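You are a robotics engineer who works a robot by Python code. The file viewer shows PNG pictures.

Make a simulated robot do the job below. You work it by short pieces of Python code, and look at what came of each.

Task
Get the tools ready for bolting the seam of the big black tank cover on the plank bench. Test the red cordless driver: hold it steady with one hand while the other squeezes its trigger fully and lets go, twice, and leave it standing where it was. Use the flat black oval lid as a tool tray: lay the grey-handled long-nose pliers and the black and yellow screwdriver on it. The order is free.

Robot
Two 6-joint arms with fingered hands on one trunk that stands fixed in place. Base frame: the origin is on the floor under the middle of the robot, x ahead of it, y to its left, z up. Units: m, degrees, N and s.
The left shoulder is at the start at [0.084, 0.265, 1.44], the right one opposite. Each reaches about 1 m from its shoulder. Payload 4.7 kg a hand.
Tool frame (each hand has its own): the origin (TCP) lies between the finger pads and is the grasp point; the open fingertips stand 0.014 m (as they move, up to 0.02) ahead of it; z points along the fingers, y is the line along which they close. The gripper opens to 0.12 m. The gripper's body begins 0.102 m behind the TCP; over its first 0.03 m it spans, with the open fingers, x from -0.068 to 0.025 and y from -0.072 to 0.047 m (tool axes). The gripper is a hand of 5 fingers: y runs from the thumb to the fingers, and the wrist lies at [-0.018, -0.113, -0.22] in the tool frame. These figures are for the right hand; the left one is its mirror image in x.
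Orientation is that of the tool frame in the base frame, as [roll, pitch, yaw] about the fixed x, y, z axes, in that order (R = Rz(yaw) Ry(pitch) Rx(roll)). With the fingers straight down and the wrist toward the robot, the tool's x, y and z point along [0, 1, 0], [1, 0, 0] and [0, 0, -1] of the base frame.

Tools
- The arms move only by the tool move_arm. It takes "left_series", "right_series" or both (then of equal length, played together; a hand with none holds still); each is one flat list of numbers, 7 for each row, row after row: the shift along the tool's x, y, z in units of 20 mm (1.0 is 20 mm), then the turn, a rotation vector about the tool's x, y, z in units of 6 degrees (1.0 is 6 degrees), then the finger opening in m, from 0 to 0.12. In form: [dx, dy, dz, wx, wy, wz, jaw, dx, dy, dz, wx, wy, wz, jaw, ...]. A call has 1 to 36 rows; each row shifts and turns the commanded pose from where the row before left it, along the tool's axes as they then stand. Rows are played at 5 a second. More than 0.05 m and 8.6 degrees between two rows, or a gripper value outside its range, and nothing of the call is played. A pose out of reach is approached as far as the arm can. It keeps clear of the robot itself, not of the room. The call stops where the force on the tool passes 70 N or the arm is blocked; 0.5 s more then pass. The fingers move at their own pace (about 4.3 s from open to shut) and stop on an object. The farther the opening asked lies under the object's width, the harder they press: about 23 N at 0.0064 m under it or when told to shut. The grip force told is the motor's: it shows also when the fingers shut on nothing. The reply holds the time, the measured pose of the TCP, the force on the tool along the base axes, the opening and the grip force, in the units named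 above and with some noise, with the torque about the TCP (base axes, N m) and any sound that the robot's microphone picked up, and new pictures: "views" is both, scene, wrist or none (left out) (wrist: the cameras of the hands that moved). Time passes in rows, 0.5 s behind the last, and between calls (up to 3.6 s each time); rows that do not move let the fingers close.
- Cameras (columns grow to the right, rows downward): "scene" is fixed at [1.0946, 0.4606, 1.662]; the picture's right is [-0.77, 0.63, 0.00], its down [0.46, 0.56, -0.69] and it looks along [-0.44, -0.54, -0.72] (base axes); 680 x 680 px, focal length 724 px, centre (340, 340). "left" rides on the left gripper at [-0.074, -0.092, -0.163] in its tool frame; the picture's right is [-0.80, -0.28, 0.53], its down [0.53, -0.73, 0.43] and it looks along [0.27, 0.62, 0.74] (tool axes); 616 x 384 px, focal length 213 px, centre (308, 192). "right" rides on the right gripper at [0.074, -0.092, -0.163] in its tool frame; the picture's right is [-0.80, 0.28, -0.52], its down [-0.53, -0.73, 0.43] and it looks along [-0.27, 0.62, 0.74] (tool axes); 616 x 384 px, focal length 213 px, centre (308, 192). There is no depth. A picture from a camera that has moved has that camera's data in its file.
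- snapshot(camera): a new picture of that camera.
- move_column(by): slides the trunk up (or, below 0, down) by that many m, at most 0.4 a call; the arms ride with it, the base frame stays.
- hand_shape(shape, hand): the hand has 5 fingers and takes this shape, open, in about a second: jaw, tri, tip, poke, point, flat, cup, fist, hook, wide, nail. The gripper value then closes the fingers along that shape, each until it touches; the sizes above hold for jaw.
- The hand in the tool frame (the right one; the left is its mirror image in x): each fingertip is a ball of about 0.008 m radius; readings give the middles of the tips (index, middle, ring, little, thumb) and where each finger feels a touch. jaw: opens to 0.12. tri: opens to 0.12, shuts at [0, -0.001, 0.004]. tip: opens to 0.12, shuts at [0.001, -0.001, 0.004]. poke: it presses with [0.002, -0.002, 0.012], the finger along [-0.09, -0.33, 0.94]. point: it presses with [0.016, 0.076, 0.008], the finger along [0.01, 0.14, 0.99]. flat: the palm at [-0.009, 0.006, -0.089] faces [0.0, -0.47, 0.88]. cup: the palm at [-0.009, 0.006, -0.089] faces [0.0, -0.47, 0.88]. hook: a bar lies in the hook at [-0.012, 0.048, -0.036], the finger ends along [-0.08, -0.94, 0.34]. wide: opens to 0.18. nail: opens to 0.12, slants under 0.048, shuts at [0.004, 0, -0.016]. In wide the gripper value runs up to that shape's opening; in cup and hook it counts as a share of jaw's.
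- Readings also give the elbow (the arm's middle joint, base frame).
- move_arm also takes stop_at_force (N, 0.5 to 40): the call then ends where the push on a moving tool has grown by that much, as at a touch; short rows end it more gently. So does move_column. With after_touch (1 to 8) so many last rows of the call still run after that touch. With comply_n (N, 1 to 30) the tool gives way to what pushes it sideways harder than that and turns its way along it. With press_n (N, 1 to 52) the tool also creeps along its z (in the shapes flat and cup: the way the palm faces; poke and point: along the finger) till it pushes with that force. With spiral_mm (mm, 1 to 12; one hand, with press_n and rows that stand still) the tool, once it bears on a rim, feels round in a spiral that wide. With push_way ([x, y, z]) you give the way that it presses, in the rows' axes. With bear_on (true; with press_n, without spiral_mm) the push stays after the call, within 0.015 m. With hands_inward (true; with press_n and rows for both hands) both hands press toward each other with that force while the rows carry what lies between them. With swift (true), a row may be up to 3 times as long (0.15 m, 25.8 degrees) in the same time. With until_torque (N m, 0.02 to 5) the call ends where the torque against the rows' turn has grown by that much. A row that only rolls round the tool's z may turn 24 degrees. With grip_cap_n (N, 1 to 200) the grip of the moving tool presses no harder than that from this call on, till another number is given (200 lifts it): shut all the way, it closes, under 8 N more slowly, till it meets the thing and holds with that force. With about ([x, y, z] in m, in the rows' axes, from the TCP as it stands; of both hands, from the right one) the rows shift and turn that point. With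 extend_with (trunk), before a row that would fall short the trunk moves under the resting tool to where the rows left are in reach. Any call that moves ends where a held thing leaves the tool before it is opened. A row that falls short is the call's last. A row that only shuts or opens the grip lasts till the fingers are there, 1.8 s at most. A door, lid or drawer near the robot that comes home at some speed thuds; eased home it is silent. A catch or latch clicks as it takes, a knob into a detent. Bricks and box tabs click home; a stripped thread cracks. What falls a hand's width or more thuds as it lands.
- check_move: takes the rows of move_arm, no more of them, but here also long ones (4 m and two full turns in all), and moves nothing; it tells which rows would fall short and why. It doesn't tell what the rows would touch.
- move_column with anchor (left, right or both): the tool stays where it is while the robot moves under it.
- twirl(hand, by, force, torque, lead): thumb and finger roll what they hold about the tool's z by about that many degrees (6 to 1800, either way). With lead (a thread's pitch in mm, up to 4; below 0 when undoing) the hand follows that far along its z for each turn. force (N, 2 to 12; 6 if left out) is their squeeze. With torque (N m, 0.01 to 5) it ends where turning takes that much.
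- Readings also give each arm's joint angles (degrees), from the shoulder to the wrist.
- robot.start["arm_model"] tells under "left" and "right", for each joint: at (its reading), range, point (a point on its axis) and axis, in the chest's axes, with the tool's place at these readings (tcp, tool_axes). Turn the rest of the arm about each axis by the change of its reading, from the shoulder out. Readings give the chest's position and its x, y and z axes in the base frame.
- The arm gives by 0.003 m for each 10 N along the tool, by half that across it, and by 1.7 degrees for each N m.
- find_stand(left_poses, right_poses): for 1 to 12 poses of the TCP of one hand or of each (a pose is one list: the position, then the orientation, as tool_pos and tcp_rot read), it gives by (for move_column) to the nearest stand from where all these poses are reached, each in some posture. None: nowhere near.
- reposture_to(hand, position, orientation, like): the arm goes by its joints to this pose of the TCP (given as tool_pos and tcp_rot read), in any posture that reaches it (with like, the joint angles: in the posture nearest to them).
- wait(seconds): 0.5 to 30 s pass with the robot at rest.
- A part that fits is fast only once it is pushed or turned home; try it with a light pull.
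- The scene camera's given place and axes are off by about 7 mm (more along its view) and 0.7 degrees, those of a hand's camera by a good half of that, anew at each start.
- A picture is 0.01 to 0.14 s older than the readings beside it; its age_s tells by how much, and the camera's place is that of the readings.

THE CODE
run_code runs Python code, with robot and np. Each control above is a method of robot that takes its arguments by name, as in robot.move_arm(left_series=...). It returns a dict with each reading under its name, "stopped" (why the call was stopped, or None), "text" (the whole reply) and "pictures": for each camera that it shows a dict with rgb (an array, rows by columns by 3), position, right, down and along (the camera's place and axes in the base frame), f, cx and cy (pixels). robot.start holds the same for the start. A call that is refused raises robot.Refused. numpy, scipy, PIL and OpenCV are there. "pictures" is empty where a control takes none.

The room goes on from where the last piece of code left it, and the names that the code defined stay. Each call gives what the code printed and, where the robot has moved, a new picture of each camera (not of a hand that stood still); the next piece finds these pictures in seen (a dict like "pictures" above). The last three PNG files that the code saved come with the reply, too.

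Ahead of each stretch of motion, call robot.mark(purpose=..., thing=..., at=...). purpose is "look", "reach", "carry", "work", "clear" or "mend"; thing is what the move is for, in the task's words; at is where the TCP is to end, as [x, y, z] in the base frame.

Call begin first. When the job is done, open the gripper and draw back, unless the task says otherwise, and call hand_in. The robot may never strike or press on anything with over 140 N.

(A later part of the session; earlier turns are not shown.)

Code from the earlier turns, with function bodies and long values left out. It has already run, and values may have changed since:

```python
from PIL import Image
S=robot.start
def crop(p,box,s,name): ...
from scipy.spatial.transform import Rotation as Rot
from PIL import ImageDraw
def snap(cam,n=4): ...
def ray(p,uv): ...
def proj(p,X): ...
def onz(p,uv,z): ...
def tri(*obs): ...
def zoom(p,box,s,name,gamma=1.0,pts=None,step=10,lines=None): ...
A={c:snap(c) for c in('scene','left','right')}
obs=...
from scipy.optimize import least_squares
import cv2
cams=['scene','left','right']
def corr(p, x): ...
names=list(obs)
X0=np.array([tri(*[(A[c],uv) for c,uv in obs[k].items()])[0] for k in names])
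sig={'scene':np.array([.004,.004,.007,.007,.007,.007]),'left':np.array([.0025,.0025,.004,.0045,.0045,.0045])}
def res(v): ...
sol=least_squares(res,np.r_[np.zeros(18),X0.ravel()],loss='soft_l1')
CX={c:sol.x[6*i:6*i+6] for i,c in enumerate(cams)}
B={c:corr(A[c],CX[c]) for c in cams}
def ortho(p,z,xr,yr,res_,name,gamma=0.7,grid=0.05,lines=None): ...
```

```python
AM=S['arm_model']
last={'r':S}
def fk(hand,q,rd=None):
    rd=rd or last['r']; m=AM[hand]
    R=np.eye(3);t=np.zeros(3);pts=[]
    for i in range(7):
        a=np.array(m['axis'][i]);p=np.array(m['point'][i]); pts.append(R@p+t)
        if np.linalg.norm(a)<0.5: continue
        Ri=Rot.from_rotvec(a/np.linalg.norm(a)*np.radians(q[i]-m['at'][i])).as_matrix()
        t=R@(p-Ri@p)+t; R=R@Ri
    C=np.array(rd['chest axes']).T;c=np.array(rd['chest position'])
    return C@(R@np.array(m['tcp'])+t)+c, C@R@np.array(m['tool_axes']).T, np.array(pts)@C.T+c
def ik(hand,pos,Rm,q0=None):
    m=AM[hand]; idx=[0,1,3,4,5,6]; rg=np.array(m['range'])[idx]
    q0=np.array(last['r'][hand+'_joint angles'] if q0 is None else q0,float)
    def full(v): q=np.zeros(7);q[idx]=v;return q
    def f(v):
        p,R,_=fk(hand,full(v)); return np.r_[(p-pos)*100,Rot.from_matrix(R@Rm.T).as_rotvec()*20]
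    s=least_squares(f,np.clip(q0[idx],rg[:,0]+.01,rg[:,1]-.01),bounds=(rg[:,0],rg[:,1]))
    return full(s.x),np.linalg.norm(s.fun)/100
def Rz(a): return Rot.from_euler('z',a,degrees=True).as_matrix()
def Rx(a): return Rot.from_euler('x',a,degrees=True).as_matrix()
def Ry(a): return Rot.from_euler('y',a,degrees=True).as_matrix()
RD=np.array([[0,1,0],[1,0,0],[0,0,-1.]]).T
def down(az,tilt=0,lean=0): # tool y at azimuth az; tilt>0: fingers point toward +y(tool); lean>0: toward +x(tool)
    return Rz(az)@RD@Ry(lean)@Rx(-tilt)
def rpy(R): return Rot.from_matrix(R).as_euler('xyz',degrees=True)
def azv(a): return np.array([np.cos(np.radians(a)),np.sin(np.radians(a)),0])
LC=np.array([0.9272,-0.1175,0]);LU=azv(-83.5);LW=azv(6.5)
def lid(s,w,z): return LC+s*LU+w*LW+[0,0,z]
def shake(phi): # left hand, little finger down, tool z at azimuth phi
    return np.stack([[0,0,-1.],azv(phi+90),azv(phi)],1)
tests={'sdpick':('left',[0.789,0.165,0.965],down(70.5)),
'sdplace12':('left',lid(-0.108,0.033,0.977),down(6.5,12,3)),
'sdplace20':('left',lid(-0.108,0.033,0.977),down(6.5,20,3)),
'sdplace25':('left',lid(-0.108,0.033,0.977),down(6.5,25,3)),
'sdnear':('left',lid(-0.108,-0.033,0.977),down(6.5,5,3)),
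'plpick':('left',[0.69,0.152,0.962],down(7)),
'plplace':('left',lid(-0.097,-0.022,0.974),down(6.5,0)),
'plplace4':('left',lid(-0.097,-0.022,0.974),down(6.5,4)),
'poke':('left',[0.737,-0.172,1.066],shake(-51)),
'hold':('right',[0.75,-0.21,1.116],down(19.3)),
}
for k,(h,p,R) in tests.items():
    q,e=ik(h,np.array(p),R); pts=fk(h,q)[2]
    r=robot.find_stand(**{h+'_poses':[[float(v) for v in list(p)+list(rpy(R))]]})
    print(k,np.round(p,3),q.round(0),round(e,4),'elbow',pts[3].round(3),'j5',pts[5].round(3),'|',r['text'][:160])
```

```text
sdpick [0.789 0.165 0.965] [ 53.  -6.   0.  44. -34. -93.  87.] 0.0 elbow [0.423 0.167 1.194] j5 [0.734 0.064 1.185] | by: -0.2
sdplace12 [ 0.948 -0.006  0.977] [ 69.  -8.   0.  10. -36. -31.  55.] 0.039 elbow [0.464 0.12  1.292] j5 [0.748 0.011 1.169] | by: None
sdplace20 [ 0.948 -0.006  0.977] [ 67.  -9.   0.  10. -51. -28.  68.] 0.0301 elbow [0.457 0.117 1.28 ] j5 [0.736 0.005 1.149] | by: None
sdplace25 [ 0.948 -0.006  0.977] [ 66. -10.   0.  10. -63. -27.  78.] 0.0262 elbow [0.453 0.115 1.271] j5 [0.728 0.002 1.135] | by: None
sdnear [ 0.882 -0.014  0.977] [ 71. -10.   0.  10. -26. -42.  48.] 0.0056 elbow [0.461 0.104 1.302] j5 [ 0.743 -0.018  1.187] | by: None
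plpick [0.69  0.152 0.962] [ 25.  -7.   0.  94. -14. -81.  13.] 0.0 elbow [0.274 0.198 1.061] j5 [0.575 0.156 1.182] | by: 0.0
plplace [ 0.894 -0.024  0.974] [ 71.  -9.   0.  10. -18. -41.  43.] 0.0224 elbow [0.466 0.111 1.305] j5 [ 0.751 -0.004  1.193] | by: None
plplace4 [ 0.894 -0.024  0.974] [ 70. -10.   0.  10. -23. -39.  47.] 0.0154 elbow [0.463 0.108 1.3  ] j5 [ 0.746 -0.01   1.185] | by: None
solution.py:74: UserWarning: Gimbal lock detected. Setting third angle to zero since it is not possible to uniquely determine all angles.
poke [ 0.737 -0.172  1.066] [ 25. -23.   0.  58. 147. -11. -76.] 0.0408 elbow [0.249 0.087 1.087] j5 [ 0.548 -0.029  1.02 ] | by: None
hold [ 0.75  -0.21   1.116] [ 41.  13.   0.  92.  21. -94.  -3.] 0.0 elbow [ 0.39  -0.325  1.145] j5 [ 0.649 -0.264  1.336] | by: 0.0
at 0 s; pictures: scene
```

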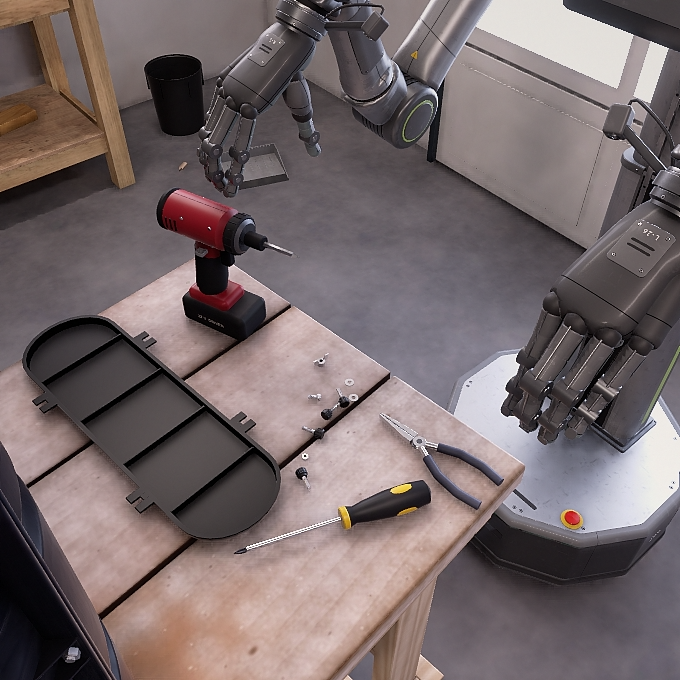

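```python
bit=np.array([0.7055,-0.0833,1.1133]);DAZ=109.3
DF=azv(DAZ);DL=azv(DAZ-90)  # DL: away from robot
def drv(a,l,z): return np.array([bit[0],bit[1],0])-a*DF+l*DL+[0,0,z]   # a: distance behind the bit tip
def onmid(p,uv,l=0):
    o,d=ray(p,uv); t=(l-(o-bit)@DL)/(d@DL); X=o+t*d; return round(-(X-bit)@DF,4),round(X[2],4)
sc=lambda x,y:(145+x/6,175+y/6); rt=lambda x,y:(200+x/7,120+y/7)
print('seam',onmid(B['scene'],sc(176,108)),onmid(B['scene'],sc(485,220)))
print('batt bottom',onz(B['scene'],sc(250,852),0.950).round(4),onz(B['scene'],sc(560,988),0.950).round(4),onz(B['right'],rt(285,717),0.95).round(4),onz(B['right'],rt(600,772),0.95).round(4))
print('trig',onmid(B['scene'],sc(520,540)),onmid(B['right'],rt(545,472)),onmid(B['scene'],sc(500,548),0.007),onmid(B['right'],rt(562,488),-0.007),onmid(B['scene'],sc(462,532),0.007))
def circ(a,r,z=1.1133): return [drv(a,r*np.cos(t),z+r*np.sin(t)) for t in np.linspace(0,2*np.pi,40)]
def hcirc(a,ra,rl,z): return [drv(a+ra*np.cos(t),rl*np.sin(t),z) for t in np.linspace(0,2*np.pi,40)]
def boxl(a0,a1,l,z0,z1):
    L=[]
    for z in(z0,z1): L.append([drv(a0,-l,z),drv(a1,-l,z),drv(a1,l,z),drv(a0,l,z),drv(a0,-l,z)])
    for a in(a0,a1):
        for s in(-l,l): L.append([drv(a,s,z0),drv(a,s,z1)])
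    return L
L=[circ(0.049,0.0095),circ(0.078,0.027),circ(0.092,0.027),circ(0.102,0.03),circ(0.185,0.03),hcirc(0.13,0.02,0.017,1.0),hcirc(0.13,0.02,0.017,1.065)]+boxl(0.097,0.112,0.008,1.058,1.083)+boxl(0.065,0.165,0.032,0.948,0.983)
zoom(B['scene'],(145,175,305,345),6,'a.png',gamma=0.5,lines=L)
zoom(B['right'],(200,120,360,240),7,'b.png',gamma=0.55,lines=L)
```

```text
seam (np.float64(0.1848), np.float64(1.1381)) (np.float64(0.104), np.float64(1.1399))
batt bottom [ 0.7921 -0.2408  0.95  ] [ 0.7611 -0.1572  0.95  ] [ 0.7095 -0.173   0.95  ] [ 0.7403 -0.2554  0.95  ]
trig (np.float64(0.1066), np.float64(1.0547)) (np.float64(0.1083), np.float64(1.0538)) (np.float64(0.1062), np.float64(1.0577)) (np.float64(0.1096), np.float64(1.0607)) (np.float64(0.1164), np.float64(1.0577))
at 0 s; pictures: a.png, b.png
```

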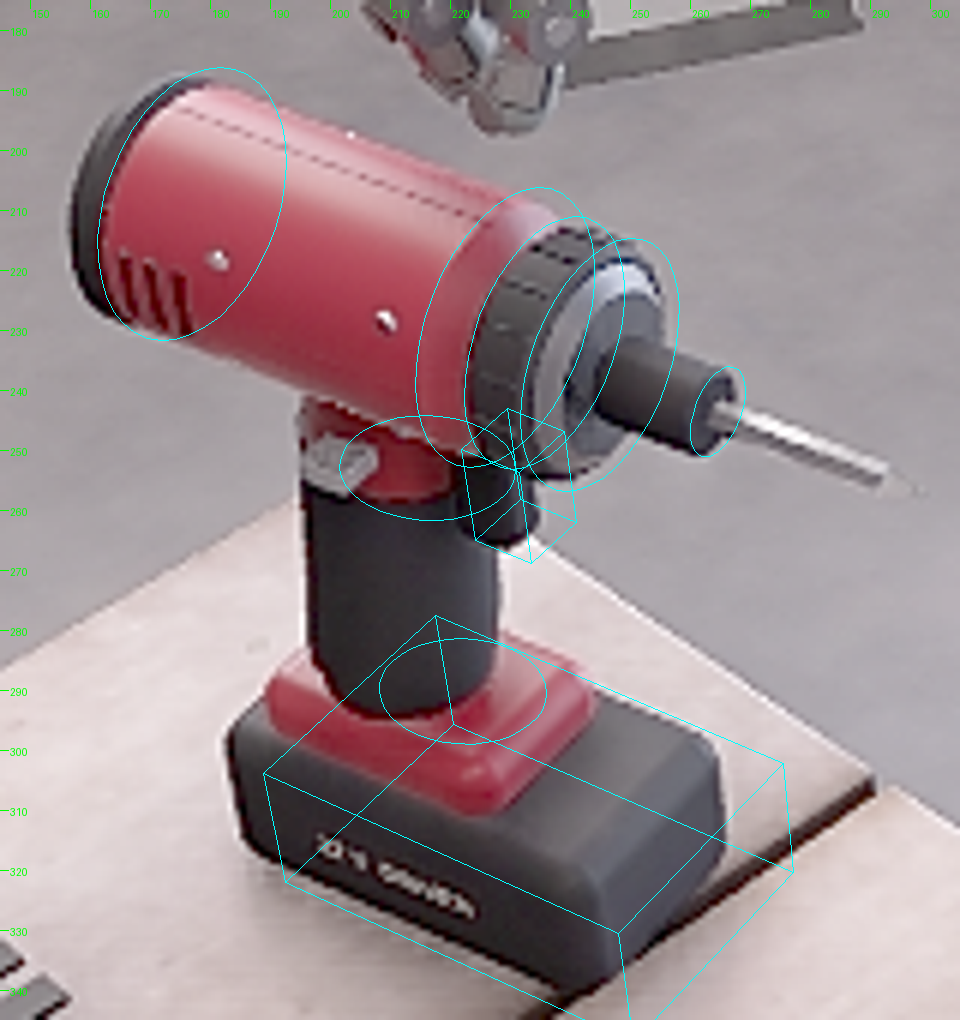

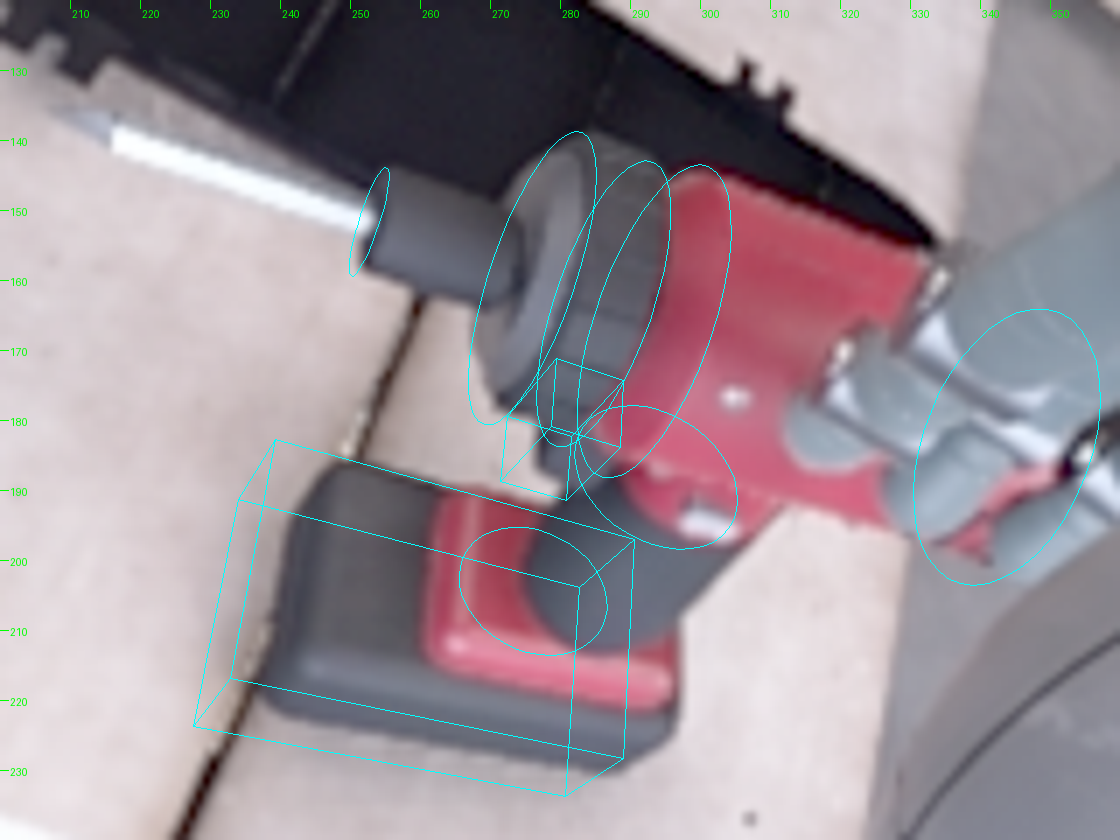

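```python
import warnings; warnings.filterwarnings('ignore')
def ikz(h,p,R,dz,q0=None):
    q,e=ik(h,np.array(p)-[0,0,dz],R,q0); pts=fk(h,q)[2]+[0,0,dz]; return q,e,pts
TR=drv(0.105,0,1.068)
print('trigger',TR)
for dz in(0,-0.1,-0.2,-0.28):
    print('dz',dz)
    for phi in(-60,-70,-80):
        R=shake(phi); q,e,pts=ikz('left',TR-R@[-0.002,-0.002,0.012],R,dz,[25,-15,0,60,100,-30,-60]); print('  poke',phi,q.round(0),round(e,4),pts[3].round(2),pts[5].round(2))
    for t in(0,15):
        q,e,pts=ikz('right',drv(0.135,0,1.116),down(19.3,t),dz); print('  hold',t,q.round(0),round(e,4),pts[3].round(2),pts[5].round(2))
    for t,l in((15,-15),(25,-15),(15,-25),(25,-25),(20,-35)):
        q,e,pts=ikz('left',lid(-0.112,0.033,0.977),down(6.5,t,l),dz); print('  sd',t,l,q.round(0),round(e,4),pts[3].round(2),pts[5].round(3))
    for t,l in((10,0),(5,-8),(0,-15),(0,-25)):
        q,e,pts=ikz('left',lid(-0.097,-0.025,0.974),down(6.5,t,l),dz); print('  pl',t,l,q.round(0),round(e,4),pts[3].round(2),pts[5].round(3))
```

```text
trigger [ 0.74020401 -0.1823991   1.068     ]
dz 0
  poke -60 [ 23. -23.   0.  63.  94. -11. -24.] 0.0193 [0.24 0.09 1.08] [ 0.55 -0.02  1.04]
  poke -70 [ 24. -22.   0.  65.  73. -17.  -1.] 0.0 [0.25 0.1  1.08] [ 0.56 -0.    1.05]
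  poke -80 [ 29. -17.   0.  61.  79. -27.  -2.] 0.0 [0.28 0.12 1.09] [0.59 0.03 1.05]
  hold 0 [ 41.  13.   0.  92.  21. -94.  -3.] 0.0 [ 0.39 -0.33  1.15] [ 0.65 -0.27  1.34]
  hold 15 [ 33.  14.   0. 101.  23. -80.  -3.] 0.0 [ 0.34 -0.34  1.11] [ 0.6  -0.28  1.3 ]
  sd 15 -15 [ 67.  -6.   0.  10. -25. -20.  58.] 0.0193 [0.47 0.14 1.28] [0.753 0.051 1.15 ]
  sd 25 -15 [ 65.  -7.   0.  10. -59. -18.  90.] 0.0121 [0.46 0.14 1.26] [0.735 0.038 1.122]
  sd 15 -25 [ 65.  -4.   0.  10. -10. -15.  51.] 0.0151 [0.47 0.16 1.27] [0.755 0.075 1.138]
  sd 25 -25 [ 63.  -6.   0.  10. -62. -12. 101.] 0.0086 [0.46 0.15 1.26] [0.736 0.058 1.11 ]
  sd 20 -35 [ 63.  -4.   0.  10. -16.  -6.  64.] 0.0104 [0.46 0.16 1.26] [0.744 0.088 1.108]
  pl 10 0 [ 69. -11.   0.  10. -32. -37.  54.] 0.0041 [0.46 0.1  1.29] [ 0.736 -0.02   1.171]
  pl 5 -8 [ 70.  -8.   0.  10. -16. -35.  46.] 0.003 [0.47 0.12 1.3 ] [0.751 0.009 1.179]
  pl 0 -15 [ 70.  -6.   0.  10.   1. -35.  36.] 0.0056 [0.47 0.14 1.3 ] [0.763 0.039 1.182]
  pl 0 -25 [ 67.  -4.   0.  13.  16. -32.  27.] 0.0 [0.47 0.16 1.28] [0.766 0.072 1.166]
dz -0.1
  poke -60 [ 26. -23.   0.  78.  39. -22.  33.] 0.0369 [0.25 0.09 0.99] [0.57 0.   1.04]
  poke -70 [ 26. -23.   0.  80.  39. -27.  34.] 0.0093 [0.25 0.09 0.99] [0.57 0.01 1.05]
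  poke -80 [ 29. -19.   0.  77.  50. -33.  29.] 0.0 [0.28 0.11 0.99] [0.59 0.03 1.05]
  hold 0 [  49.   17.    0.   95.   26. -104.    2.] 0.0 [ 0.43 -0.34  1.1 ] [ 0.65 -0.27  1.34]
  hold 15 [ 41.  18.   0. 105.  26. -91.   3.] 0.0 [ 0.39 -0.36  1.06] [ 0.6  -0.28  1.3 ]
  sd 15 -15 [ 66.  -5.   0.  30. -12. -41.  43.] 0.0 [0.47 0.15 1.17] [0.775 0.043 1.15 ]
  sd 25 -15 [ 59.  -7.   0.  39. -27. -36.  51.] 0.0 [0.44 0.15 1.13] [0.746 0.031 1.119]
  sd 15 -25 [ 62.  -3.   0.  36.  -2. -38.  41.] 0.0 [0.46 0.17 1.15] [0.771 0.072 1.136]
  sd 25 -25 [ 56.  -6.   0.  42. -19. -33.  53.] 0.0 [0.43 0.16 1.11] [0.744 0.055 1.107]
  sd 20 -35 [ 56.  -3.   0.  42.  -0. -31.  46.] 0.0 [0.44 0.18 1.11] [0.754 0.087 1.105]
  pl 10 0 [ 63. -11.   0.  40. -23. -59.  37.] 0.0 [0.44 0.11 1.15] [ 0.74  -0.023  1.171]
  pl 5 -8 [ 64.  -8.   0.  40. -11. -60.  36.] 0.0 [0.45 0.13 1.16] [0.755 0.008 1.179]
  pl 0 -15 [ 65.  -5.   0.  38.   1. -59.  34.] 0.0 [0.46 0.15 1.17] [0.77  0.037 1.182]
  pl 0 -25 [ 60.  -3.   0.  43.  10. -56.  33.] 0.0 [0.46 0.17 1.14] [0.766 0.072 1.166]
dz -0.2
  poke -60 [ 32. -23.   0.  89.  19. -36.  56.] 0.0435 [0.28 0.08 0.91] [0.57 0.01 1.05]
  poke -70 [ 32. -23.   0.  90.  24. -39.  53.] 0.0152 [0.28 0.08 0.91] [0.57 0.01 1.05]
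  poke -80 [ 34. -20.   0.  88.  34. -42.  48.] 0.0 [0.3  0.1  0.91] [0.59 0.03 1.05]
  hold 0 [  59.   21.    0.   94.   31. -112.    6.] 0.0 [ 0.47 -0.35  1.07] [ 0.65 -0.27  1.34]
  hold 15 [  51.   22.    0.  106.   31. -100.    9.] 0.0 [ 0.44 -0.37  1.03] [ 0.6  -0.28  1.3 ]
  sd 15 -15 [ 67.  -3.   0.  44.  -7. -56.  38.] 0.0 [0.47 0.16 1.09] [0.775 0.043 1.15 ]
  sd 25 -15 [ 61.  -6.   0.  52. -19. -50.  43.] 0.0 [0.45 0.15 1.04] [0.746 0.031 1.119]
  sd 15 -25 [ 64.  -2.   0.  48.   0. -53.  40.] 0.0 [0.47 0.18 1.06] [0.771 0.072 1.136]
  sd 25 -25 [ 58.  -5.   0.  55. -13. -47.  46.] 0.0 [0.44 0.16 1.03] [0.744 0.055 1.107]
  sd 20 -35 [ 58.  -2.   0.  54.   1. -46.  46.] 0.0 [0.45 0.19 1.03] [0.754 0.087 1.105]
  pl 10 0 [ 67.  -9.   0.  49. -19. -71.  33.] 0.0 [0.46 0.12 1.08] [ 0.74  -0.023  1.171]
  pl 5 -8 [ 68.  -6.   0.  49.  -8. -72.  34.] 0.0 [0.47 0.14 1.09] [0.755 0.008 1.179]
  pl 0 -15 [ 69.  -3.   0.  47.   3. -72.  34.] 0.0 [0.48 0.15 1.1 ] [0.77  0.037 1.182]
  pl 0 -25 [ 65.  -1.   0.  52.  11. -69.  36.] 0.0 [0.47 0.18 1.07] [0.766 0.072 1.166]
dz -0.28
  poke -60 [ 39. -23.   0.  96.   9. -47.  68.] 0.0406 [0.32 0.07 0.86] [0.57 0.01 1.06]
  poke -70 [ 39. -23.   0.  96.  14. -48.  65.] 0.0125 [0.31 0.07 0.85] [0.57 0.01 1.05]
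  poke -80 [ 40. -19.   0.  93.  26. -49.  60.] 0.0 [0.33 0.1  0.86] [0.59 0.03 1.05]
  hold 0 [  67.   24.    0.   90.   36. -115.    9.] 0.004 [ 0.5  -0.35  1.06] [ 0.65 -0.27  1.33]
  hold 15 [  60.   26.    0.  103.   35. -105.   12.] 0.0 [ 0.47 -0.38  1.01] [ 0.6  -0.28  1.3 ]
  sd 15 -15 [ 72.  -2.   0.  48.  -5. -64.  37.] 0.0 [0.49 0.16 1.04] [0.775 0.043 1.15 ]
  sd 25 -15 [ 66.  -5.   0.  56. -15. -59.  40.] 0.0 [0.47 0.15 1.  ] [0.746 0.031 1.119]
  sd 15 -25 [ 69.   0.   0.  52.   2. -61.  40.] 0.0 [0.48 0.18 1.02] [0.771 0.072 1.136]
  sd 25 -25 [ 63.  -3.   0.  60.  -9. -56.  45.] 0.0 [0.46 0.17 0.98] [0.744 0.055 1.107]
  sd 20 -35 [ 63.  -0.   0.  59.   3. -55.  47.] 0.0 [0.47 0.19 0.98] [0.754 0.087 1.105]
  pl 10 0 [ 73.  -7.   0.  52. -15. -79.  31.] 0.0 [0.47 0.12 1.04] [ 0.74  -0.023  1.171]
  pl 5 -8 [ 74.  -4.   0.  51.  -5. -80.  33.] 0.0 [0.48 0.14 1.05] [0.755 0.008 1.179]
  pl 0 -15 [ 74.  -1.   0.  49.   5. -79.  35.] 0.0 [0.49 0.16 1.06] [0.77  0.037 1.182]
  pl 0 -25 [ 70.   1.   0.  55.  13. -77.  37.] 0.0 [0.49 0.18 1.03] [0.766 0.072 1.166]
at 0 s; pictures: none, as the robot has not moved
```

```python
from scipy.spatial.transform import Slerp
from scipy.ndimage import gaussian_filter1d
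def pose(h,r=None):
    r=r or last['r']; return np.array(r[h+'_tool_pos']),Rot.from_euler('xyz',r[h+'_tcp_rot'],degrees=True).as_matrix()
JAW={'left':0.12,'right':0.12}
def path(h,wps,n=None,v=0.025,w=6.5,blend=0.05,start=None):
    """wps: list of (pos,R,jaw); returns n eased samples with rounded corners"""
    p0,R0=start[:2] if start else pose(h)
    P=[p0]+[np.array(q[0],float) for q in wps];Rs=[R0]+[q[1] for q in wps];J=[start[2] if start else JAW[h]]+[q[2] for q in wps]
    seg=[max(np.linalg.norm(P[i+1]-P[i])/v,np.degrees(Rot.from_matrix(Rs[i].T@Rs[i+1]).magnitude())/w,1e-3) for i in range(len(P)-1)]
    T=np.r_[0,np.cumsum(seg)]; n=n or int(np.ceil(T[-1]/0.8))+1; T=T/T[-1]
    g=np.linspace(0,1,401)
    Q=Slerp(T,Rot.from_matrix(Rs))(g).as_quat()
    for i in range(1,len(Q)):
        if Q[i]@Q[i-1]<0: Q[i]*=-1
    D=np.c_[np.stack([np.interp(g,T,np.array(P)[:,k]) for k in range(3)],1),Q]
    if blend>0 and len(wps)>1:
        E=np.r_[2*D[0]-D[:0:-1],D,2*D[-1]-D[-2::-1]]; D=gaussian_filter1d(E,blend*400,axis=0)[400:801]
    t=np.linspace(0,1,n+1)[1:];a=0.2
    u=np.where(t<a,t*t/(2*a),np.where(t>1-a,1-a-(1-t)**2/(2*a),t-a/2))/(1-a)
    out=[]
    for x in u:
        d=np.array([np.interp(x,g,D[:,k]) for k in range(7)]); out.append((d[:3],Rot.from_quat(d[3:]).as_matrix(),float(np.interp(x,T,J))))
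    return out
def rows(h,smp,start=None):
    p,R=start[:2] if start else pose(h); o=[]
    for q,Q,j in smp:
        o+=list(R.T@(q-p)/0.02)+list(np.degrees(Rot.from_matrix(R.T@Q).as_rotvec())/6)+[j]; p,R=q,Q
    return [float(x) for x in o]
def show(r,hs=('left','right')):
    print('t',r['t'],'stopped',r['stopped'])
    for l in r['text'].split('\n'):
        if l.startswith(('t:','chest axes')): continue
        if l.startswith(('left_','right_')) and not l.startswith(tuple(hs)): continue
        print('  ',l)
def go(left=None,right=None,quiet=False,**kw):
    a={}
    for h,s in(('left',left),('right',right)):
        if s is not None:
            a[h+'_series']=rows(h,s) if isinstance(s[0],tuple) else [float(x) for x in s]
    r=robot.move_arm(**a,**kw); last['r']=r
    for k in a: JAW[k[:-7]]=a[k][-1]
    if not quiet: show(r,[k[:-7] for k in a])
    return r
def trace(h,smp,every=3,dz=0,q=None):
    for i,(p,R,j) in enumerate(smp):
        q,e,pts=ikz(h,p,R,dz,q)
        if i%every==0 or i==len(smp)-1: print(i,p.round(3),round(j,3),q.round(0),round(e,4),'elb',pts[3].round(2),'wr',pts[5].round(2))
    return q
fl=lambda v:[float(x) for x in v]
RP=shake(-76); TIP=np.array([-0.002,-0.002,0.012])
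pre=drv(0.045,0,1.066)-RP@TIP
robot.mark(purpose='reach',thing='red cordless driver',at=fl(pre))
r=robot.hand_shape(shape='poke',hand='left'); last['r']=r; show(r)
RH=down(19.3,4)
sl=path('left',[(drv(-0.09,0,1.072)-RP@TIP,RP,0.12),(pre,RP,0.12)]); n=len(sl)
p0,R0=pose('right')
sr=path('right',[(p0+[0.012,0,0.036],down(4,1),0.115),(drv(0.135,-0.008,1.184),RH,0.095),(drv(0.135,-0.002,1.15),RH,0.09)],n=n)
trace('left',sl);trace('right',sr)
print(robot.check_move(left_series=rows('left',sl),right_series=rows('right',sr))['text'])
```

```text
t 1.6 stopped None
   left_tool_pos: [0.6585, 0.2616, 1.1777]
   left_tcp_rot: [-179.9, -0.1, 90.1]
   left_force: [-0.2, -1.3, -0.3]
   left_ft_torque: [0.01, -0.05, -0.02]
   left_grip_width: 0.0
   left_grip_force: 0.1
   left_shape: poke
   left_fingertips: [[-0.0017, 0.002, 0.0038], [0.012, -0.0037, -0.0504], [0.0298, -0.009, -0.0602], [0.045, -0.0098, -0.0684], [-0.014, -0.0004, -0.0448]]
   left_joint angles: [37.3, 17.3, 0.0, 116.8, 15.2, -114.8, 17.1]
   left_elbow: [0.3701, 0.3619, 1.132]
   right_tool_pos: [0.6451, -0.2144, 1.1506]
   right_tcp_rot: [-179.9, 0.0, 89.9]
   right_force: [0.2, 0.4, -0.2]
   right_ft_torque: [0.01, 0.02, 0.02]
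   right_grip_width: 0.1199
   right_grip_force: 0.0
   right_shape: jaw
   right_fingertips: [[0.0069, 0.0668, 0.0037], [-0.0133, 0.0684, 0.0046], [-0.0327, 0.0682, -0.0004], [-0.051, 0.0667, -0.0223], [0.0002, -0.069, 0.0037]]
   right_joint angles: [34.7, 7.6, 0.0, 118.4, 4.5, -114.7, 11.9]
   right_elbow: [0.3486, -0.2942, 1.1057]
   trunk travel left (down, up): [-0.912, 0.028]
   chest position: [0.0078, 0.0007, 1.4355]
0 [0.659 0.26  1.177] 0.12 [  37.   17.    0.  116.   15. -114.   17.] 0.0 elb [0.37 0.36 1.13] wr [0.55 0.28 1.4 ]
3 [0.66  0.236 1.167] 0.12 [  35.   17.    0.  116.   21. -109.   25.] 0.0 elb [0.35 0.37 1.12] wr [0.54 0.29 1.38]
6 [0.663 0.189 1.146] 0.12 [ 29.  16.   0. 115.  29. -95.  35.] 0.0 elb [0.32 0.36 1.1 ] wr [0.53 0.29 1.33]
9 [0.667 0.139 1.125] 0.12 [ 23.  12.   0. 112.  35. -78.  41.] 0.0 elb [0.27 0.34 1.06] wr [0.53 0.29 1.26]
12 [0.67  0.09  1.103] 0.12 [ 17.   6.   0. 107.  42. -61.  40.] 0.0 elb [0.23 0.3  1.04] wr [0.52 0.27 1.18]
15 [0.673 0.04  1.082] 0.12 [ 12.  -2.   0.  97.  56. -44.  30.] 0.0 elb [0.2  0.25 1.03] wr [0.51 0.23 1.1 ]
18 [ 0.686 -0.017  1.069] 0.12 [ 13.  -8.   0.  86.  69. -36.  16.] 0.0 elb [0.2  0.2  1.03] wr [0.52 0.17 1.05]
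21 [ 0.708 -0.08   1.066] 0.12 [ 18. -14.   0.  78.  69. -31.  11.] 0.0 elb [0.22 0.16 1.05] wr [0.54 0.11 1.05]
24 [ 0.719 -0.112  1.064] 0.12 [ 20. -16.   0.  73.  70. -29.   7.] 0.0 elb [0.23 0.14 1.06] wr [0.56 0.07 1.05]
25 [ 0.719 -0.114  1.064] 0.12 [ 21. -16.   0.  73.  70. -29.   7.] 0.0 elb [0.24 0.14 1.06] wr [0.56 0.07 1.05]
0 [ 0.645 -0.214  1.151] 0.12 [  35.    7.    0.  117.    4. -114.   12.] 0.0 elb [ 0.35 -0.29  1.11] wr [ 0.53 -0.23  1.37]
3 [ 0.649 -0.214  1.162] 0.118 [  36.    8.    0.  117.    6. -115.   12.] 0.0 elb [ 0.36 -0.3   1.11] wr [ 0.53 -0.23  1.38]
6 [ 0.657 -0.214  1.181] 0.116 [  38.   10.    0.  117.   10. -115.   12.] 0.0005 elb [ 0.37 -0.31  1.13] wr [ 0.54 -0.24  1.4 ]
9 [ 0.675 -0.214  1.186] 0.111 [  40.   12.    0.  113.   14. -112.   11.] 0.0 elb [ 0.38 -0.32  1.14] wr [ 0.56 -0.25  1.4 ]
12 [ 0.698 -0.214  1.185] 0.105 [  41.   14.    0.  109.   18. -107.    8.] 0.0 elb [ 0.39 -0.33  1.15] wr [ 0.58 -0.26  1.4 ]
15 [ 0.721 -0.214  1.185] 0.1 [  42.   15.    0.  104.   22. -103.    5.] 0.0 elb [ 0.4  -0.34  1.16] wr [ 0.6  -0.26  1.4 ]
18 [ 0.741 -0.213  1.18 ] 0.095 [ 43.  16.   0. 100.  24. -99.   1.] 0.0 elb [ 0.4  -0.34  1.16] wr [ 0.62 -0.27  1.39]
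21 [ 0.746 -0.212  1.162] 0.092 [ 42.  15.   0.  98.  24. -96.  -0.] 0.0 elb [ 0.4  -0.34  1.15] wr [ 0.63 -0.27  1.37]
24 [ 0.748 -0.211  1.151] 0.09 [ 41.  15.   0.  97.  23. -95.  -1.] 0.0 elb [ 0.39 -0.34  1.15] wr [ 0.63 -0.27  1.36]
25 [ 0.748 -0.211  1.15 ] 0.09 [ 41.  15.   0.  97.  23. -95.  -1.] 0.0 elb [ 0.39 -0.34  1.15] wr [ 0.63 -0.27  1.36]
left hand would fall short: row 20, 21, 22, 23, 24, 25 (row 20: the arm would meet the robot's body; short by 0.023 m and 0.0 degrees; the last pose is in reach with the trunk moved by -0.4 m; with extend_with the robot looks for a place from which the rows are in reach)
left fingertips at the last pose, as now bent (base frame): [[0.721, -0.118, 1.067], [0.702, -0.067, 1.054], [0.695, -0.059, 1.035], [0.692, -0.051, 1.02], [0.708, -0.072, 1.078]]
right fingertips at the last pose, as now bent (base frame): [[0.809, -0.183, 1.152], [0.816, -0.202, 1.151], [0.823, -0.221, 1.156], [0.826, -0.239, 1.177], [0.683, -0.235, 1.143]]
at 2 s; pictures: scene, left
```

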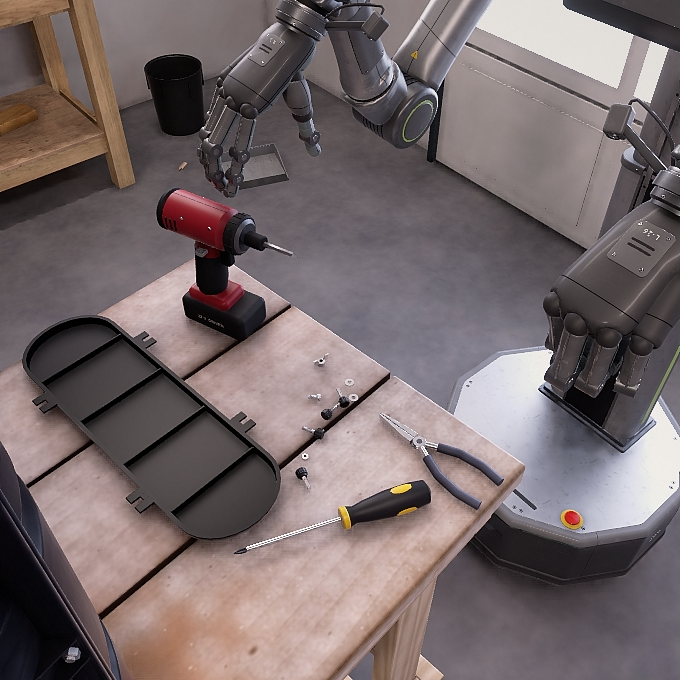

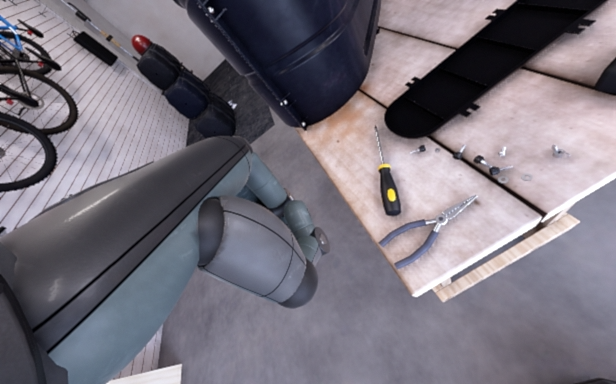

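```python
def chk(h,p,R,j=0.0):
    return robot.check_move(**{h+'_series':rows(h,[(np.array(p),R,j)])})['text'].split('\n')[0]
def stand(**kw):
    return robot.find_stand(**{h+'_poses':[fl(list(p)+list(rpy(R))) for p,R in L] for h,L in kw.items()})['text']
BALL=np.array([-0.0017,0.002,0.0038])
for phi in(-80,-90,-100,-110):
    for pit in(0,-15,15):   # pit>0: finger points down
        R=shake(phi)@Ry(pit)@Rz(0.3); p=drv(0.112,0,1.067)-R@BALL
        q,e,pts=ikz('left',p,R,0,[21,-16,0,73,70,-29,7])
        print(phi,pit,q.round(0),round(e,4),pts[3].round(2),chk('left',p,R)[:230],'|',stand(left=[(p,R)]))
```

```text
-80 0 [ 30. -18.   0.  59.  81. -26.  -6.] 0.0 [0.28 0.12 1.09] left hand would fall short: row 1 (row 1: the arm would meet the robot's body; short by 0.145 m and 28.0 degrees; the last pose is in reach with the trunk moved by -0.45 m; with extend_with the robot looks for a place from which t | by: -0.5
-80 -15 [ 34. -17.   0.  41. 132. -34. -45.] 0.0 [0.31 0.12 1.11] left hand would fall short: row 1 (row 1: the arm would meet the robot's body; short by 0.136 m and 30.0 degrees; the last pose is in reach with the trunk moved by -0.55 m; with extend_with the robot looks for a place from which t | by: -0.6
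-80 15 [ 29. -20.   0.  69.  39. -33.  26.] 0.0 [0.28 0.11 1.09] left hand would fall short: row 1 (row 1: the arm would meet the robot's body; short by 0.16 m and 26.0 degrees; the last pose is in reach with the trunk moved by -0.4 m; with extend_with the robot looks for a place from which the | by: -0.4
-90 0 [ 35. -14.   0.  51.  89. -35.  -9.] 0.0 [0.32 0.14 1.11] left hand would fall short: row 1 (row 1: the arm would meet the robot's body; short by 0.072 m and 14.0 degrees; the last pose is in reach with the trunk moved by -0.35 m; with extend_with the robot looks for a place from which t | by: -0.4
-90 -15 [ 42. -13.   0.  29. 129. -44. -39.] 0.0 [0.36 0.14 1.14] left hand would fall short: row 1 (row 1: the arm would meet the robot's body; short by 0.06 m and 13.0 degrees; the last pose is in reach with the trunk moved by -0.4 m; with extend_with the robot looks for a place from which the | by: -0.4
-90 15 [ 34. -15.   0.  63.  54. -39.  15.] 0.0 [0.32 0.13 1.1 ] left hand would fall short: row 1 (row 1: the arm would meet the robot's body; short by 0.094 m and 16.0 degrees; the last pose is in reach with the trunk moved by -0.3 m; with extend_with the robot looks for a place from which th | by: -0.3
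-100 0 [ 43. -10.   0.  38.  98. -45. -16.] 0.0 [0.37 0.15 1.14] every row is in reach | by: -0.4
-100 -15 [ 53. -10.   0.  10. 131. -56. -40.] 0.008 [0.41 0.14 1.19] left hand would fall short: row 1 (row 1: the arm is stretched; short by 0.01 m and 2.0 degrees; the last pose is in reach with the trunk moved by -0.15 m; with extend_with the robot looks for a place from which the rows are in re | by: -0.4
-100 15 [ 41. -11.   0.  53.  68. -46.   4.] 0.0 [0.36 0.15 1.13] every row is in reach | by: -0.3
-110 0 [ 58.  -7.   0.  10. 111. -57. -31.] 0.0061 [0.44 0.15 1.22] left hand would fall short: row 1 (row 1: the arm is stretched; short by 0.008 m and 1.0 degrees; the last pose is in reach with the trunk moved by -0.15 m; with extend_with the robot looks for a place from which the rows are in r | by: -0.4
-110 -15 [ 55.  -9.   0.  10. 123. -59. -32.] 0.0259 [0.42 0.15 1.2 ] left hand would fall short: row 1 (row 1: the arm is stretched; short by 0.035 m and 8.0 degrees; the last pose is in reach with the trunk moved by -0.2 m; with extend_with the robot looks for a place from which the rows are in re | by: -0.4
-110 15 [ 50.  -8.   0.  36.  81. -53.  -9.] 0.0 [0.41 0.16 1.18] every row is in reach | by: -0.3
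at 2 s; pictures: scene
```

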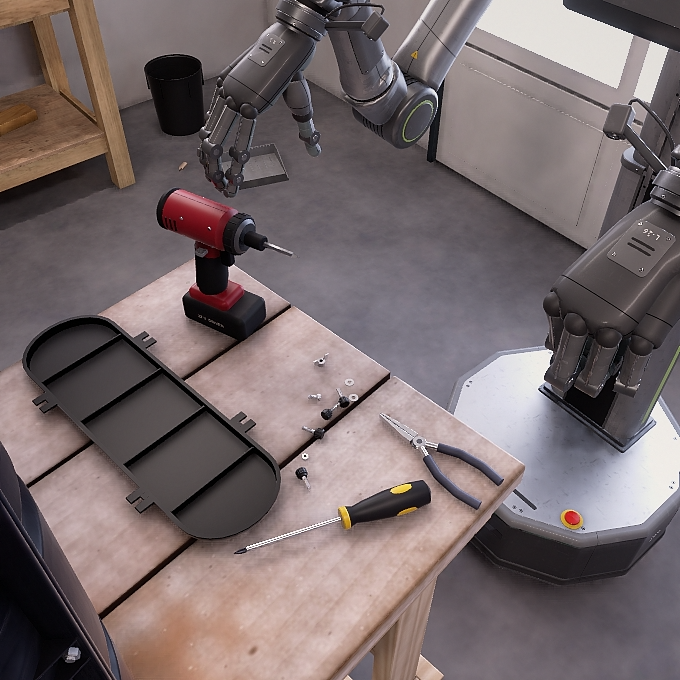

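```python
import re
def short(t):
    if 'every row' in t: return 'ok'
    m=re.search(r'row \d+: (.*?); short by ([\d.]+) m',t); return (m.group(1)[-12:]+' '+m.group(2)) if m else t[:60]
def scan(name,h,p,R,dzs=(0,-0.15,-0.25,-0.32,-0.4,-0.5),q0=None):
    print(name,[ (dz,short(chk(h,np.array(p)-[0,0,dz],R))) for dz in dzs]); 
    for dz in(-0.4,):
        q,e,pts=ikz(h,p,R,dz,q0); print('      ',dz,q.round(0),round(e,4),pts[3].round(2),pts[5].round(2))
for phi in(-70,-75,-80,-85,-90):
    for roll in(0,15):
        R=Rot.from_rotvec(np.radians(roll)*DF).as_matrix()@shake(phi)@Ry(3); scan(f'poke {phi} {roll}','left',drv(0.112,0,1.067)-R@BALL,R,q0=[40,-16,0,90,30,-45,50])
scan('sdpick','left',[0.789,0.165,0.965],down(70.5,5,-12))
scan('sdplace','left',lid(-0.112,0.033,0.977),down(6.5,15,-12))
scan('plpick','left',[0.69,0.152,0.962],down(7,2,-5))
scan('plplace','left',lid(-0.097,-0.025,0.974),down(6.5,5,-5))
for t in(15,22,30): scan(f'hold {t}','right',drv(0.14,0,1.116),down(19.3,t))
```

```text
poke -70 0 [(0, "robot's body 0.195"), (-0.15, "robot's body 0.163"), (-0.25, "robot's body 0.142"), (-0.32, "robot's body 0.125"), (-0.4, "robot's body 0.089"), (-0.5, "robot's body 0.031")]
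       -0.4 [ 53. -23.   0.  98.   2. -61.  79.] 0.0 [0.37 0.05 0.8 ] [ 0.56 -0.02  1.06]
poke -70 15 [(0, "robot's body 0.183"), (-0.15, "robot's body 0.15"), (-0.25, "robot's body 0.125"), (-0.32, "robot's body 0.104"), (-0.4, "robot's body 0.067"), (-0.5, 'he shoulder) 0.55')]
       -0.4 [ 57. -21.   0.  98.   2. -73.  94.] 0.0 [0.39 0.06 0.82] [ 0.56 -0.02  1.09]
poke -75 0 [(0, "robot's body 0.174"), (-0.15, "robot's body 0.14"), (-0.25, "robot's body 0.117"), (-0.32, "robot's body 0.097"), (-0.4, "robot's body 0.057"), (-0.5, 'ok')]
       -0.4 [ 54. -19.   0.  97.  10. -62.  77.] 0.0 [0.39 0.07 0.8 ] [ 0.57 -0.    1.06]
poke -75 15 [(0, "robot's body 0.16"), (-0.15, "robot's body 0.127"), (-0.25, "robot's body 0.103"), (-0.32, "robot's body 0.078"), (-0.4, "robot's body 0.038"), (-0.5, 'he shoulder) 0.537')]
       -0.4 [ 57. -18.   0.  97.  10. -72.  93.] 0.0 [0.4  0.08 0.82] [ 0.57 -0.    1.08]
poke -80 0 [(0, "robot's body 0.148"), (-0.15, "robot's body 0.115"), (-0.25, "robot's body 0.09"), (-0.32, "robot's body 0.067"), (-0.4, "robot's body 0.023"), (-0.5, 'ok')]
       -0.4 [ 55. -16.   0.  95.  18. -61.  75.] 0.0 [0.4  0.09 0.8 ] [0.59 0.01 1.06]
poke -80 15 [(0, "robot's body 0.134"), (-0.15, "robot's body 0.102"), (-0.25, "robot's body 0.077"), (-0.32, "robot's body 0.051"), (-0.4, "robot's body 0.008"), (-0.5, 'he shoulder) 0.537')]
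       -0.4 [ 57. -15.   0.  95.  18. -70.  91.] 0.0 [0.41 0.1  0.82] [0.59 0.01 1.08]
poke -85 0 [(0, "robot's body 0.116"), (-0.15, "robot's body 0.087"), (-0.25, "robot's body 0.061"), (-0.32, "robot's body 0.033"), (-0.4, 'ok'), (-0.5, 'ok')]
       -0.4 [ 56. -13.   0.  93.  27. -61.  72.] 0.0 [0.41 0.11 0.81] [0.61 0.02 1.06]
poke -85 15 [(0, "robot's body 0.102"), (-0.15, "robot's body 0.077"), (-0.25, "robot's body 0.051"), (-0.32, "robot's body 0.021"), (-0.4, 'ok'), (-0.5, 'he shoulder) 0.537')]
       -0.4 [ 58. -13.   0.  93.  26. -68.  88.] 0.0 [0.42 0.11 0.82] [0.61 0.02 1.07]
poke -90 0 [(0, "robot's body 0.076"), (-0.15, "robot's body 0.056"), (-0.25, "robot's body 0.03"), (-0.32, 'ok'), (-0.4, 'ok'), (-0.5, 'ok')]
       -0.4 [ 57. -11.   0.  90.  35. -60.  69.] 0.0 [0.43 0.13 0.82] [0.63 0.04 1.06]
poke -90 15 [(0, "robot's body 0.067"), (-0.15, "robot's body 0.049"), (-0.25, "robot's body 0.024"), (-0.32, 'ok'), (-0.4, 'ok'), (-0.5, 'he shoulder) 0.537')]
       -0.4 [ 58. -10.   0.  90.  35. -66.  85.] 0.0 [0.43 0.13 0.82] [0.63 0.04 1.07]
sdpick [(0, 'ok'), (-0.15, 'ok'), (-0.25, 'ok'), (-0.32, 'he shoulder) 0.172'), (-0.4, 'he shoulder) 0.23'), (-0.5, 'he shoulder) 0.318')]
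       -0.4 [  68.   -3.    0.   80.  -45. -115.   63.] 0.0385 [0.48 0.15 0.89] [0.67 0.05 1.13]
sdplace [(0, 'is stretched 0.029'), (-0.15, 'ok'), (-0.25, 'ok'), (-0.32, 'ok'), (-0.4, 'ok'), (-0.5, 'ok')]
       -0.4 [ 84.   1.   0.  43.  -2. -72.  36.] 0.0 [0.51 0.15 1.01] [0.78 0.03 1.15]
plpick [(0, 'ok'), (-0.15, 'ok'), (-0.25, 'ok'), (-0.32, 'he shoulder) 0.136'), (-0.4, 'he shoulder) 0.204'), (-0.5, 'he shoulder) 0.295')]
       -0.4 [  56.   15.    0.  111.   20. -115.   32.] 0.0524 [0.46 0.31 0.84] [0.56 0.22 1.14]
plplace [(0, 'is stretched 0.011'), (-0.15, 'ok'), (-0.25, 'ok'), (-0.32, 'ok'), (-0.4, 'ok'), (-0.5, 'he shoulder) 0.426')]
       -0.4 [ 87.  -1.   0.  44.  -2. -86.  32.] 0.0 [0.5  0.13 1.03] [ 0.76 -0.    1.18]
hold 15 [(0, 'ok'), (-0.15, 'ok'), (-0.25, 'ok'), (-0.32, 'ok'), (-0.4, 'he shoulder) 0.346'), (-0.5, 'he shoulder) 0.455')]
       -0.4 [  74.   30.    0.   94.   41. -110.   13.] 0.0 [ 0.5  -0.38  1.  ] [ 0.6  -0.29  1.3 ]
hold 22 [(0, 'ok'), (-0.15, 'ok'), (-0.25, 'ok'), (-0.32, 'ok'), (-0.4, 'he shoulder) 0.31'), (-0.5, 'he shoulder) 0.45')]
       -0.4 [  70.   31.    0.  100.   40. -104.   15.] 0.0 [ 0.49 -0.39  0.98] [ 0.58 -0.29  1.28]
hold 30 [(0, 'ok'), (-0.15, 'ok'), (-0.25, 'ok'), (-0.32, 'ok'), (-0.4, 'ok'), (-0.5, 'he shoulder) 0.431')]
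       -0.4 [ 66.  32.   0. 106.  39. -97.  17.] 0.0 [ 0.48 -0.41  0.95] [ 0.56 -0.3   1.25]
at 2 s; pictures: scene
```

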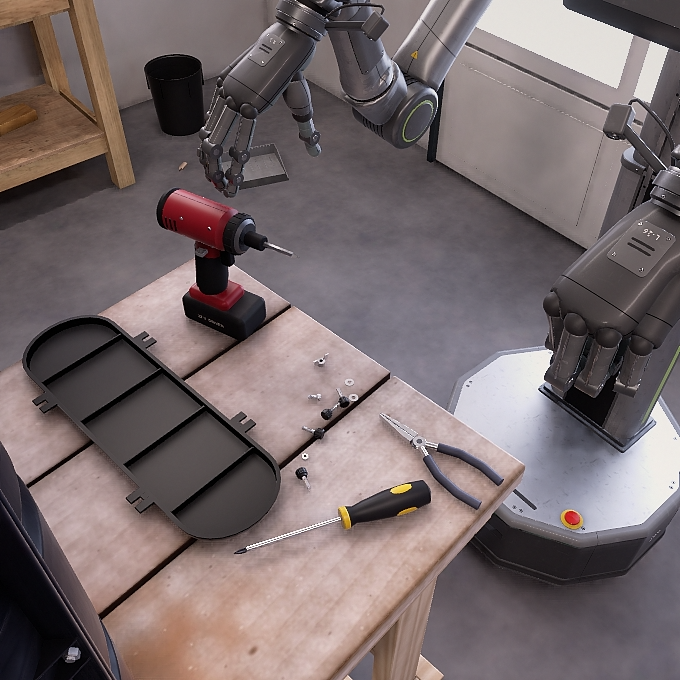

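```python
for phi in(-96,-98,-100,-102):
    R=shake(phi)@Ry(2)
    print(phi,[(a,short(chk('left',drv(a,0,1.067)-R@BALL,R))) for a in(0.06,0.10,0.112,0.122)])
def pathsA(phi):
    RP=shake(phi)@Ry(2)
    JAW['left']=0.0
    sl=path('left',[(drv(-0.09,0,1.072)-RP@BALL,RP,0.0),(drv(0.05,0,1.067)-RP@BALL,RP,0.0)]); n=len(sl)
    p0,R0=pose('right'); RH=down(19.3,10)
    sr=path('right',[(p0+[0.014,0,0.036],down(4,2),0.115),(drv(0.137,-0.014,1.184),RH,0.095),(drv(0.137,-0.006,1.15),RH,0.088)],n=n)
    return RP,RH,sl,sr
RP,RH,sl,sr=pathsA(-101)
trace('left',sl)
print(robot.check_move(left_series=rows('left',sl),right_series=rows('right',sr))['text'])
```

```text
-96 [(0.06, 'ok'), (0.1, 'ok'), (0.112, 'ok'), (0.122, 'ok')]
-98 [(0.06, 'ok'), (0.1, 'ok'), (0.112, 'ok'), (0.122, 'ok')]
-100 [(0.06, 'ok'), (0.1, 'ok'), (0.112, 'ok'), (0.122, 'ok')]
-102 [(0.06, 'ok'), (0.1, 'ok'), (0.112, 'ok'), (0.122, 'ok')]
0 [0.659 0.26  1.177] 0.0 [  37.   17.    0.  116.   15. -114.   17.] 0.0 elb [0.37 0.36 1.13] wr [0.55 0.28 1.4 ]
3 [0.66  0.235 1.167] 0.0 [  36.   18.    0.  114.   24. -109.   24.] 0.0 elb [0.36 0.37 1.13] wr [0.55 0.29 1.38]
6 [0.663 0.185 1.146] 0.0 [ 32.  18.   0. 110.  37. -97.  32.] 0.0 elb [0.34 0.38 1.11] wr [0.56 0.3  1.34]
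9 [0.667 0.133 1.124] 0.0 [ 28.  16.   0. 104.  49. -83.  34.] 0.0 elb [0.31 0.36 1.09] wr [0.58 0.31 1.27]
12 [0.67  0.081 1.102] 0.0 [ 25.  12.   0.  94.  62. -70.  28.] 0.0 elb [0.29 0.34 1.07] wr [0.59 0.3  1.19]
15 [0.673 0.029 1.081] 0.0 [ 24.   6.   0.  81.  79. -60.  15.] 0.0 elb [0.28 0.3  1.06] wr [0.6  0.27 1.1 ]
18 [ 0.687 -0.03   1.069] 0.0 [ 27.   0.   0.  69.  87. -57.   5.] 0.0 elb [0.29 0.25 1.07] wr [0.62 0.21 1.06]
21 [ 0.709 -0.093  1.067] 0.0 [ 32.  -4.   0.  60.  86. -53.   0.] 0.0 elb [0.32 0.21 1.09] wr [0.64 0.15 1.06]
24 [ 0.72  -0.124  1.066] 0.0 [ 35.  -6.   0.  54.  87. -50.  -3.] 0.0 elb [0.34 0.19 1.1 ] wr [0.65 0.11 1.06]
25 [ 0.721 -0.126  1.065] 0.0 [ 35.  -7.   0.  54.  88. -50.  -3.] 0.0 elb [0.34 0.19 1.1 ] wr [0.65 0.11 1.06]
every row is in reach
left fingertips at the last pose, as now bent (base frame): [[0.721, -0.132, 1.069], [0.726, -0.077, 1.058], [0.723, -0.066, 1.039], [0.723, -0.057, 1.024], [0.728, -0.085, 1.081]]
right fingertips at the last pose, as now bent (base frame): [[0.806, -0.187, 1.159], [0.813, -0.205, 1.158], [0.819, -0.224, 1.163], [0.82, -0.243, 1.184], [0.681, -0.238, 1.136]]
at 2 s; pictures: scene
```

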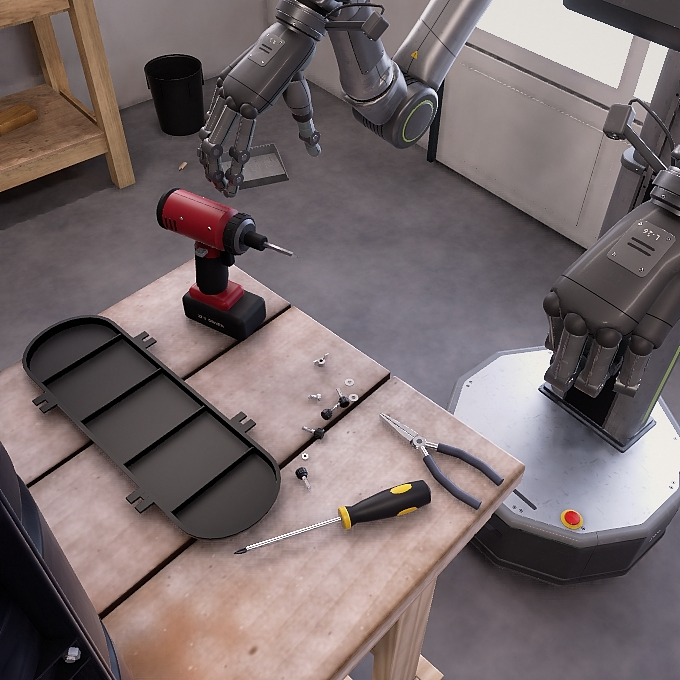

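```python
RP=shake(-97)@Ry(2); RH=down(19.3,10)
sl=path('left',[(drv(-0.09,0,1.072)-RP@BALL,RP,0.0),(drv(0.03,0,1.067)-RP@BALL,RP,0.0)]); n=len(sl)
p0,R0=pose('right')
sr=path('right',[(p0+[0.013,0,0.036],down(4,2),0.115),(drv(0.137,-0.012,1.184),RH,0.095),(drv(0.137,-0.005,1.15),RH,0.088)],n=n)
t=robot.check_move(left_series=rows('left',sl),right_series=rows('right',sr))['text']; print(t)
assert 'every row' in t
robot.mark(purpose='reach',thing='red cordless driver',at=fl(sr[-1][0]))
r=go(left=sl,right=sr)
C={c:corr(snap(c),CX[c]) for c in cams}
L=[circ(0.049,0.0095),circ(0.08,0.026),circ(0.102,0.029),circ(0.185,0.029),hcirc(0.143,0.021,0.017,1.0),hcirc(0.143,0.021,0.017,1.065)]+boxl(0.104,0.118,0.007,1.058,1.083)+boxl(0.082,0.18,0.032,0.948,0.983)
def around(p,X,w,h=None):
    u,v=proj(p,X).astype(int);h=h or w; return (u-w,v-h,u+w,v+h)
def tips(h,r=None):
    r=r or last['r'];p,R=pose(h,r); return np.array(r[h+'_fingertips'])@R.T+p
pts=list(tips('left'))+list(tips('right'))+[bit]
zoom(C['scene'],around(C['scene'],TR,90),6,'a.png',gamma=0.5,lines=L,pts=pts)
zoom(C['right'],around(C['right'],TR,100,80),6,'b.png',gamma=0.55,lines=L,pts=pts)
zoom(C['left'],around(C['left'],TR,75),7,'c.png',gamma=0.5,lines=L,pts=pts)
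```

```text
every row is in reach
left fingertips at the last pose, as now bent (base frame): [[0.714, -0.113, 1.069], [0.715, -0.058, 1.058], [0.711, -0.047, 1.039], [0.711, -0.039, 1.024], [0.718, -0.065, 1.081]]
right fingertips at the last pose, as now bent (base frame): [[0.807, -0.186, 1.159], [0.813, -0.205, 1.158], [0.82, -0.224, 1.163], [0.821, -0.243, 1.184], [0.682, -0.238, 1.136]]
t 7.8 stopped None
   left_tool_pos: [0.7127, -0.1073, 1.0674]
   left_tcp_rot: [-179.9, 87.9, 83.0]
   left_force: [-0.3, -0.5, -1.0]
   left_ft_torque: [0.01, 0.0, 0.0]
   left_grip_width: 0.0
   left_grip_force: 0.0
   left_shape: poke
   left_fingertips: [[-0.0029, 0.0016, 0.0044], [0.012, -0.0037, -0.0561], [0.0292, -0.0084, -0.066], [0.0441, -0.0107, -0.0743], [-0.0072, -0.0041, -0.0496]]
   left_joint angles: [29.8, -7.0, 0.0, 64.1, 81.7, -48.6, 3.2]
   left_elbow: [0.3021, 0.1943, 1.0802]
   right_tool_pos: [0.7439, -0.2158, 1.1496]
   right_tcp_rot: [169.8, -0.1, 109.2]
   right_force: [-1.0, -0.1, 0.4]
   right_ft_torque: [-0.02, -0.03, 0.0]
   right_grip_width: 0.0875
   right_grip_force: 0.2
   right_shape: jaw
   right_fingertips: [[0.0077, 0.0518, 0.0033], [-0.0123, 0.0534, 0.005], [-0.032, 0.054, 0.0001], [-0.0508, 0.0548, -0.0159], [0.0, -0.0538, 0.0028]]
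   right_joint angles: [37.4, 15.5, 0.0, 102.8, 23.9, -89.9, -0.1]
   right_elbow: [0.3689, -0.3498, 1.1288]
   left joints allow a turn about the tool's z of: [40.0, -120.0]
   right joints allow a turn about the tool's z of: [90.0, -100.0]
   trunk travel left (down, up): [-0.912, 0.028]
   chest position: [0.0067, -0.0018, 1.4337]
at 8 s; pictures: scene, right, left, a.png, b.png, c.png
```

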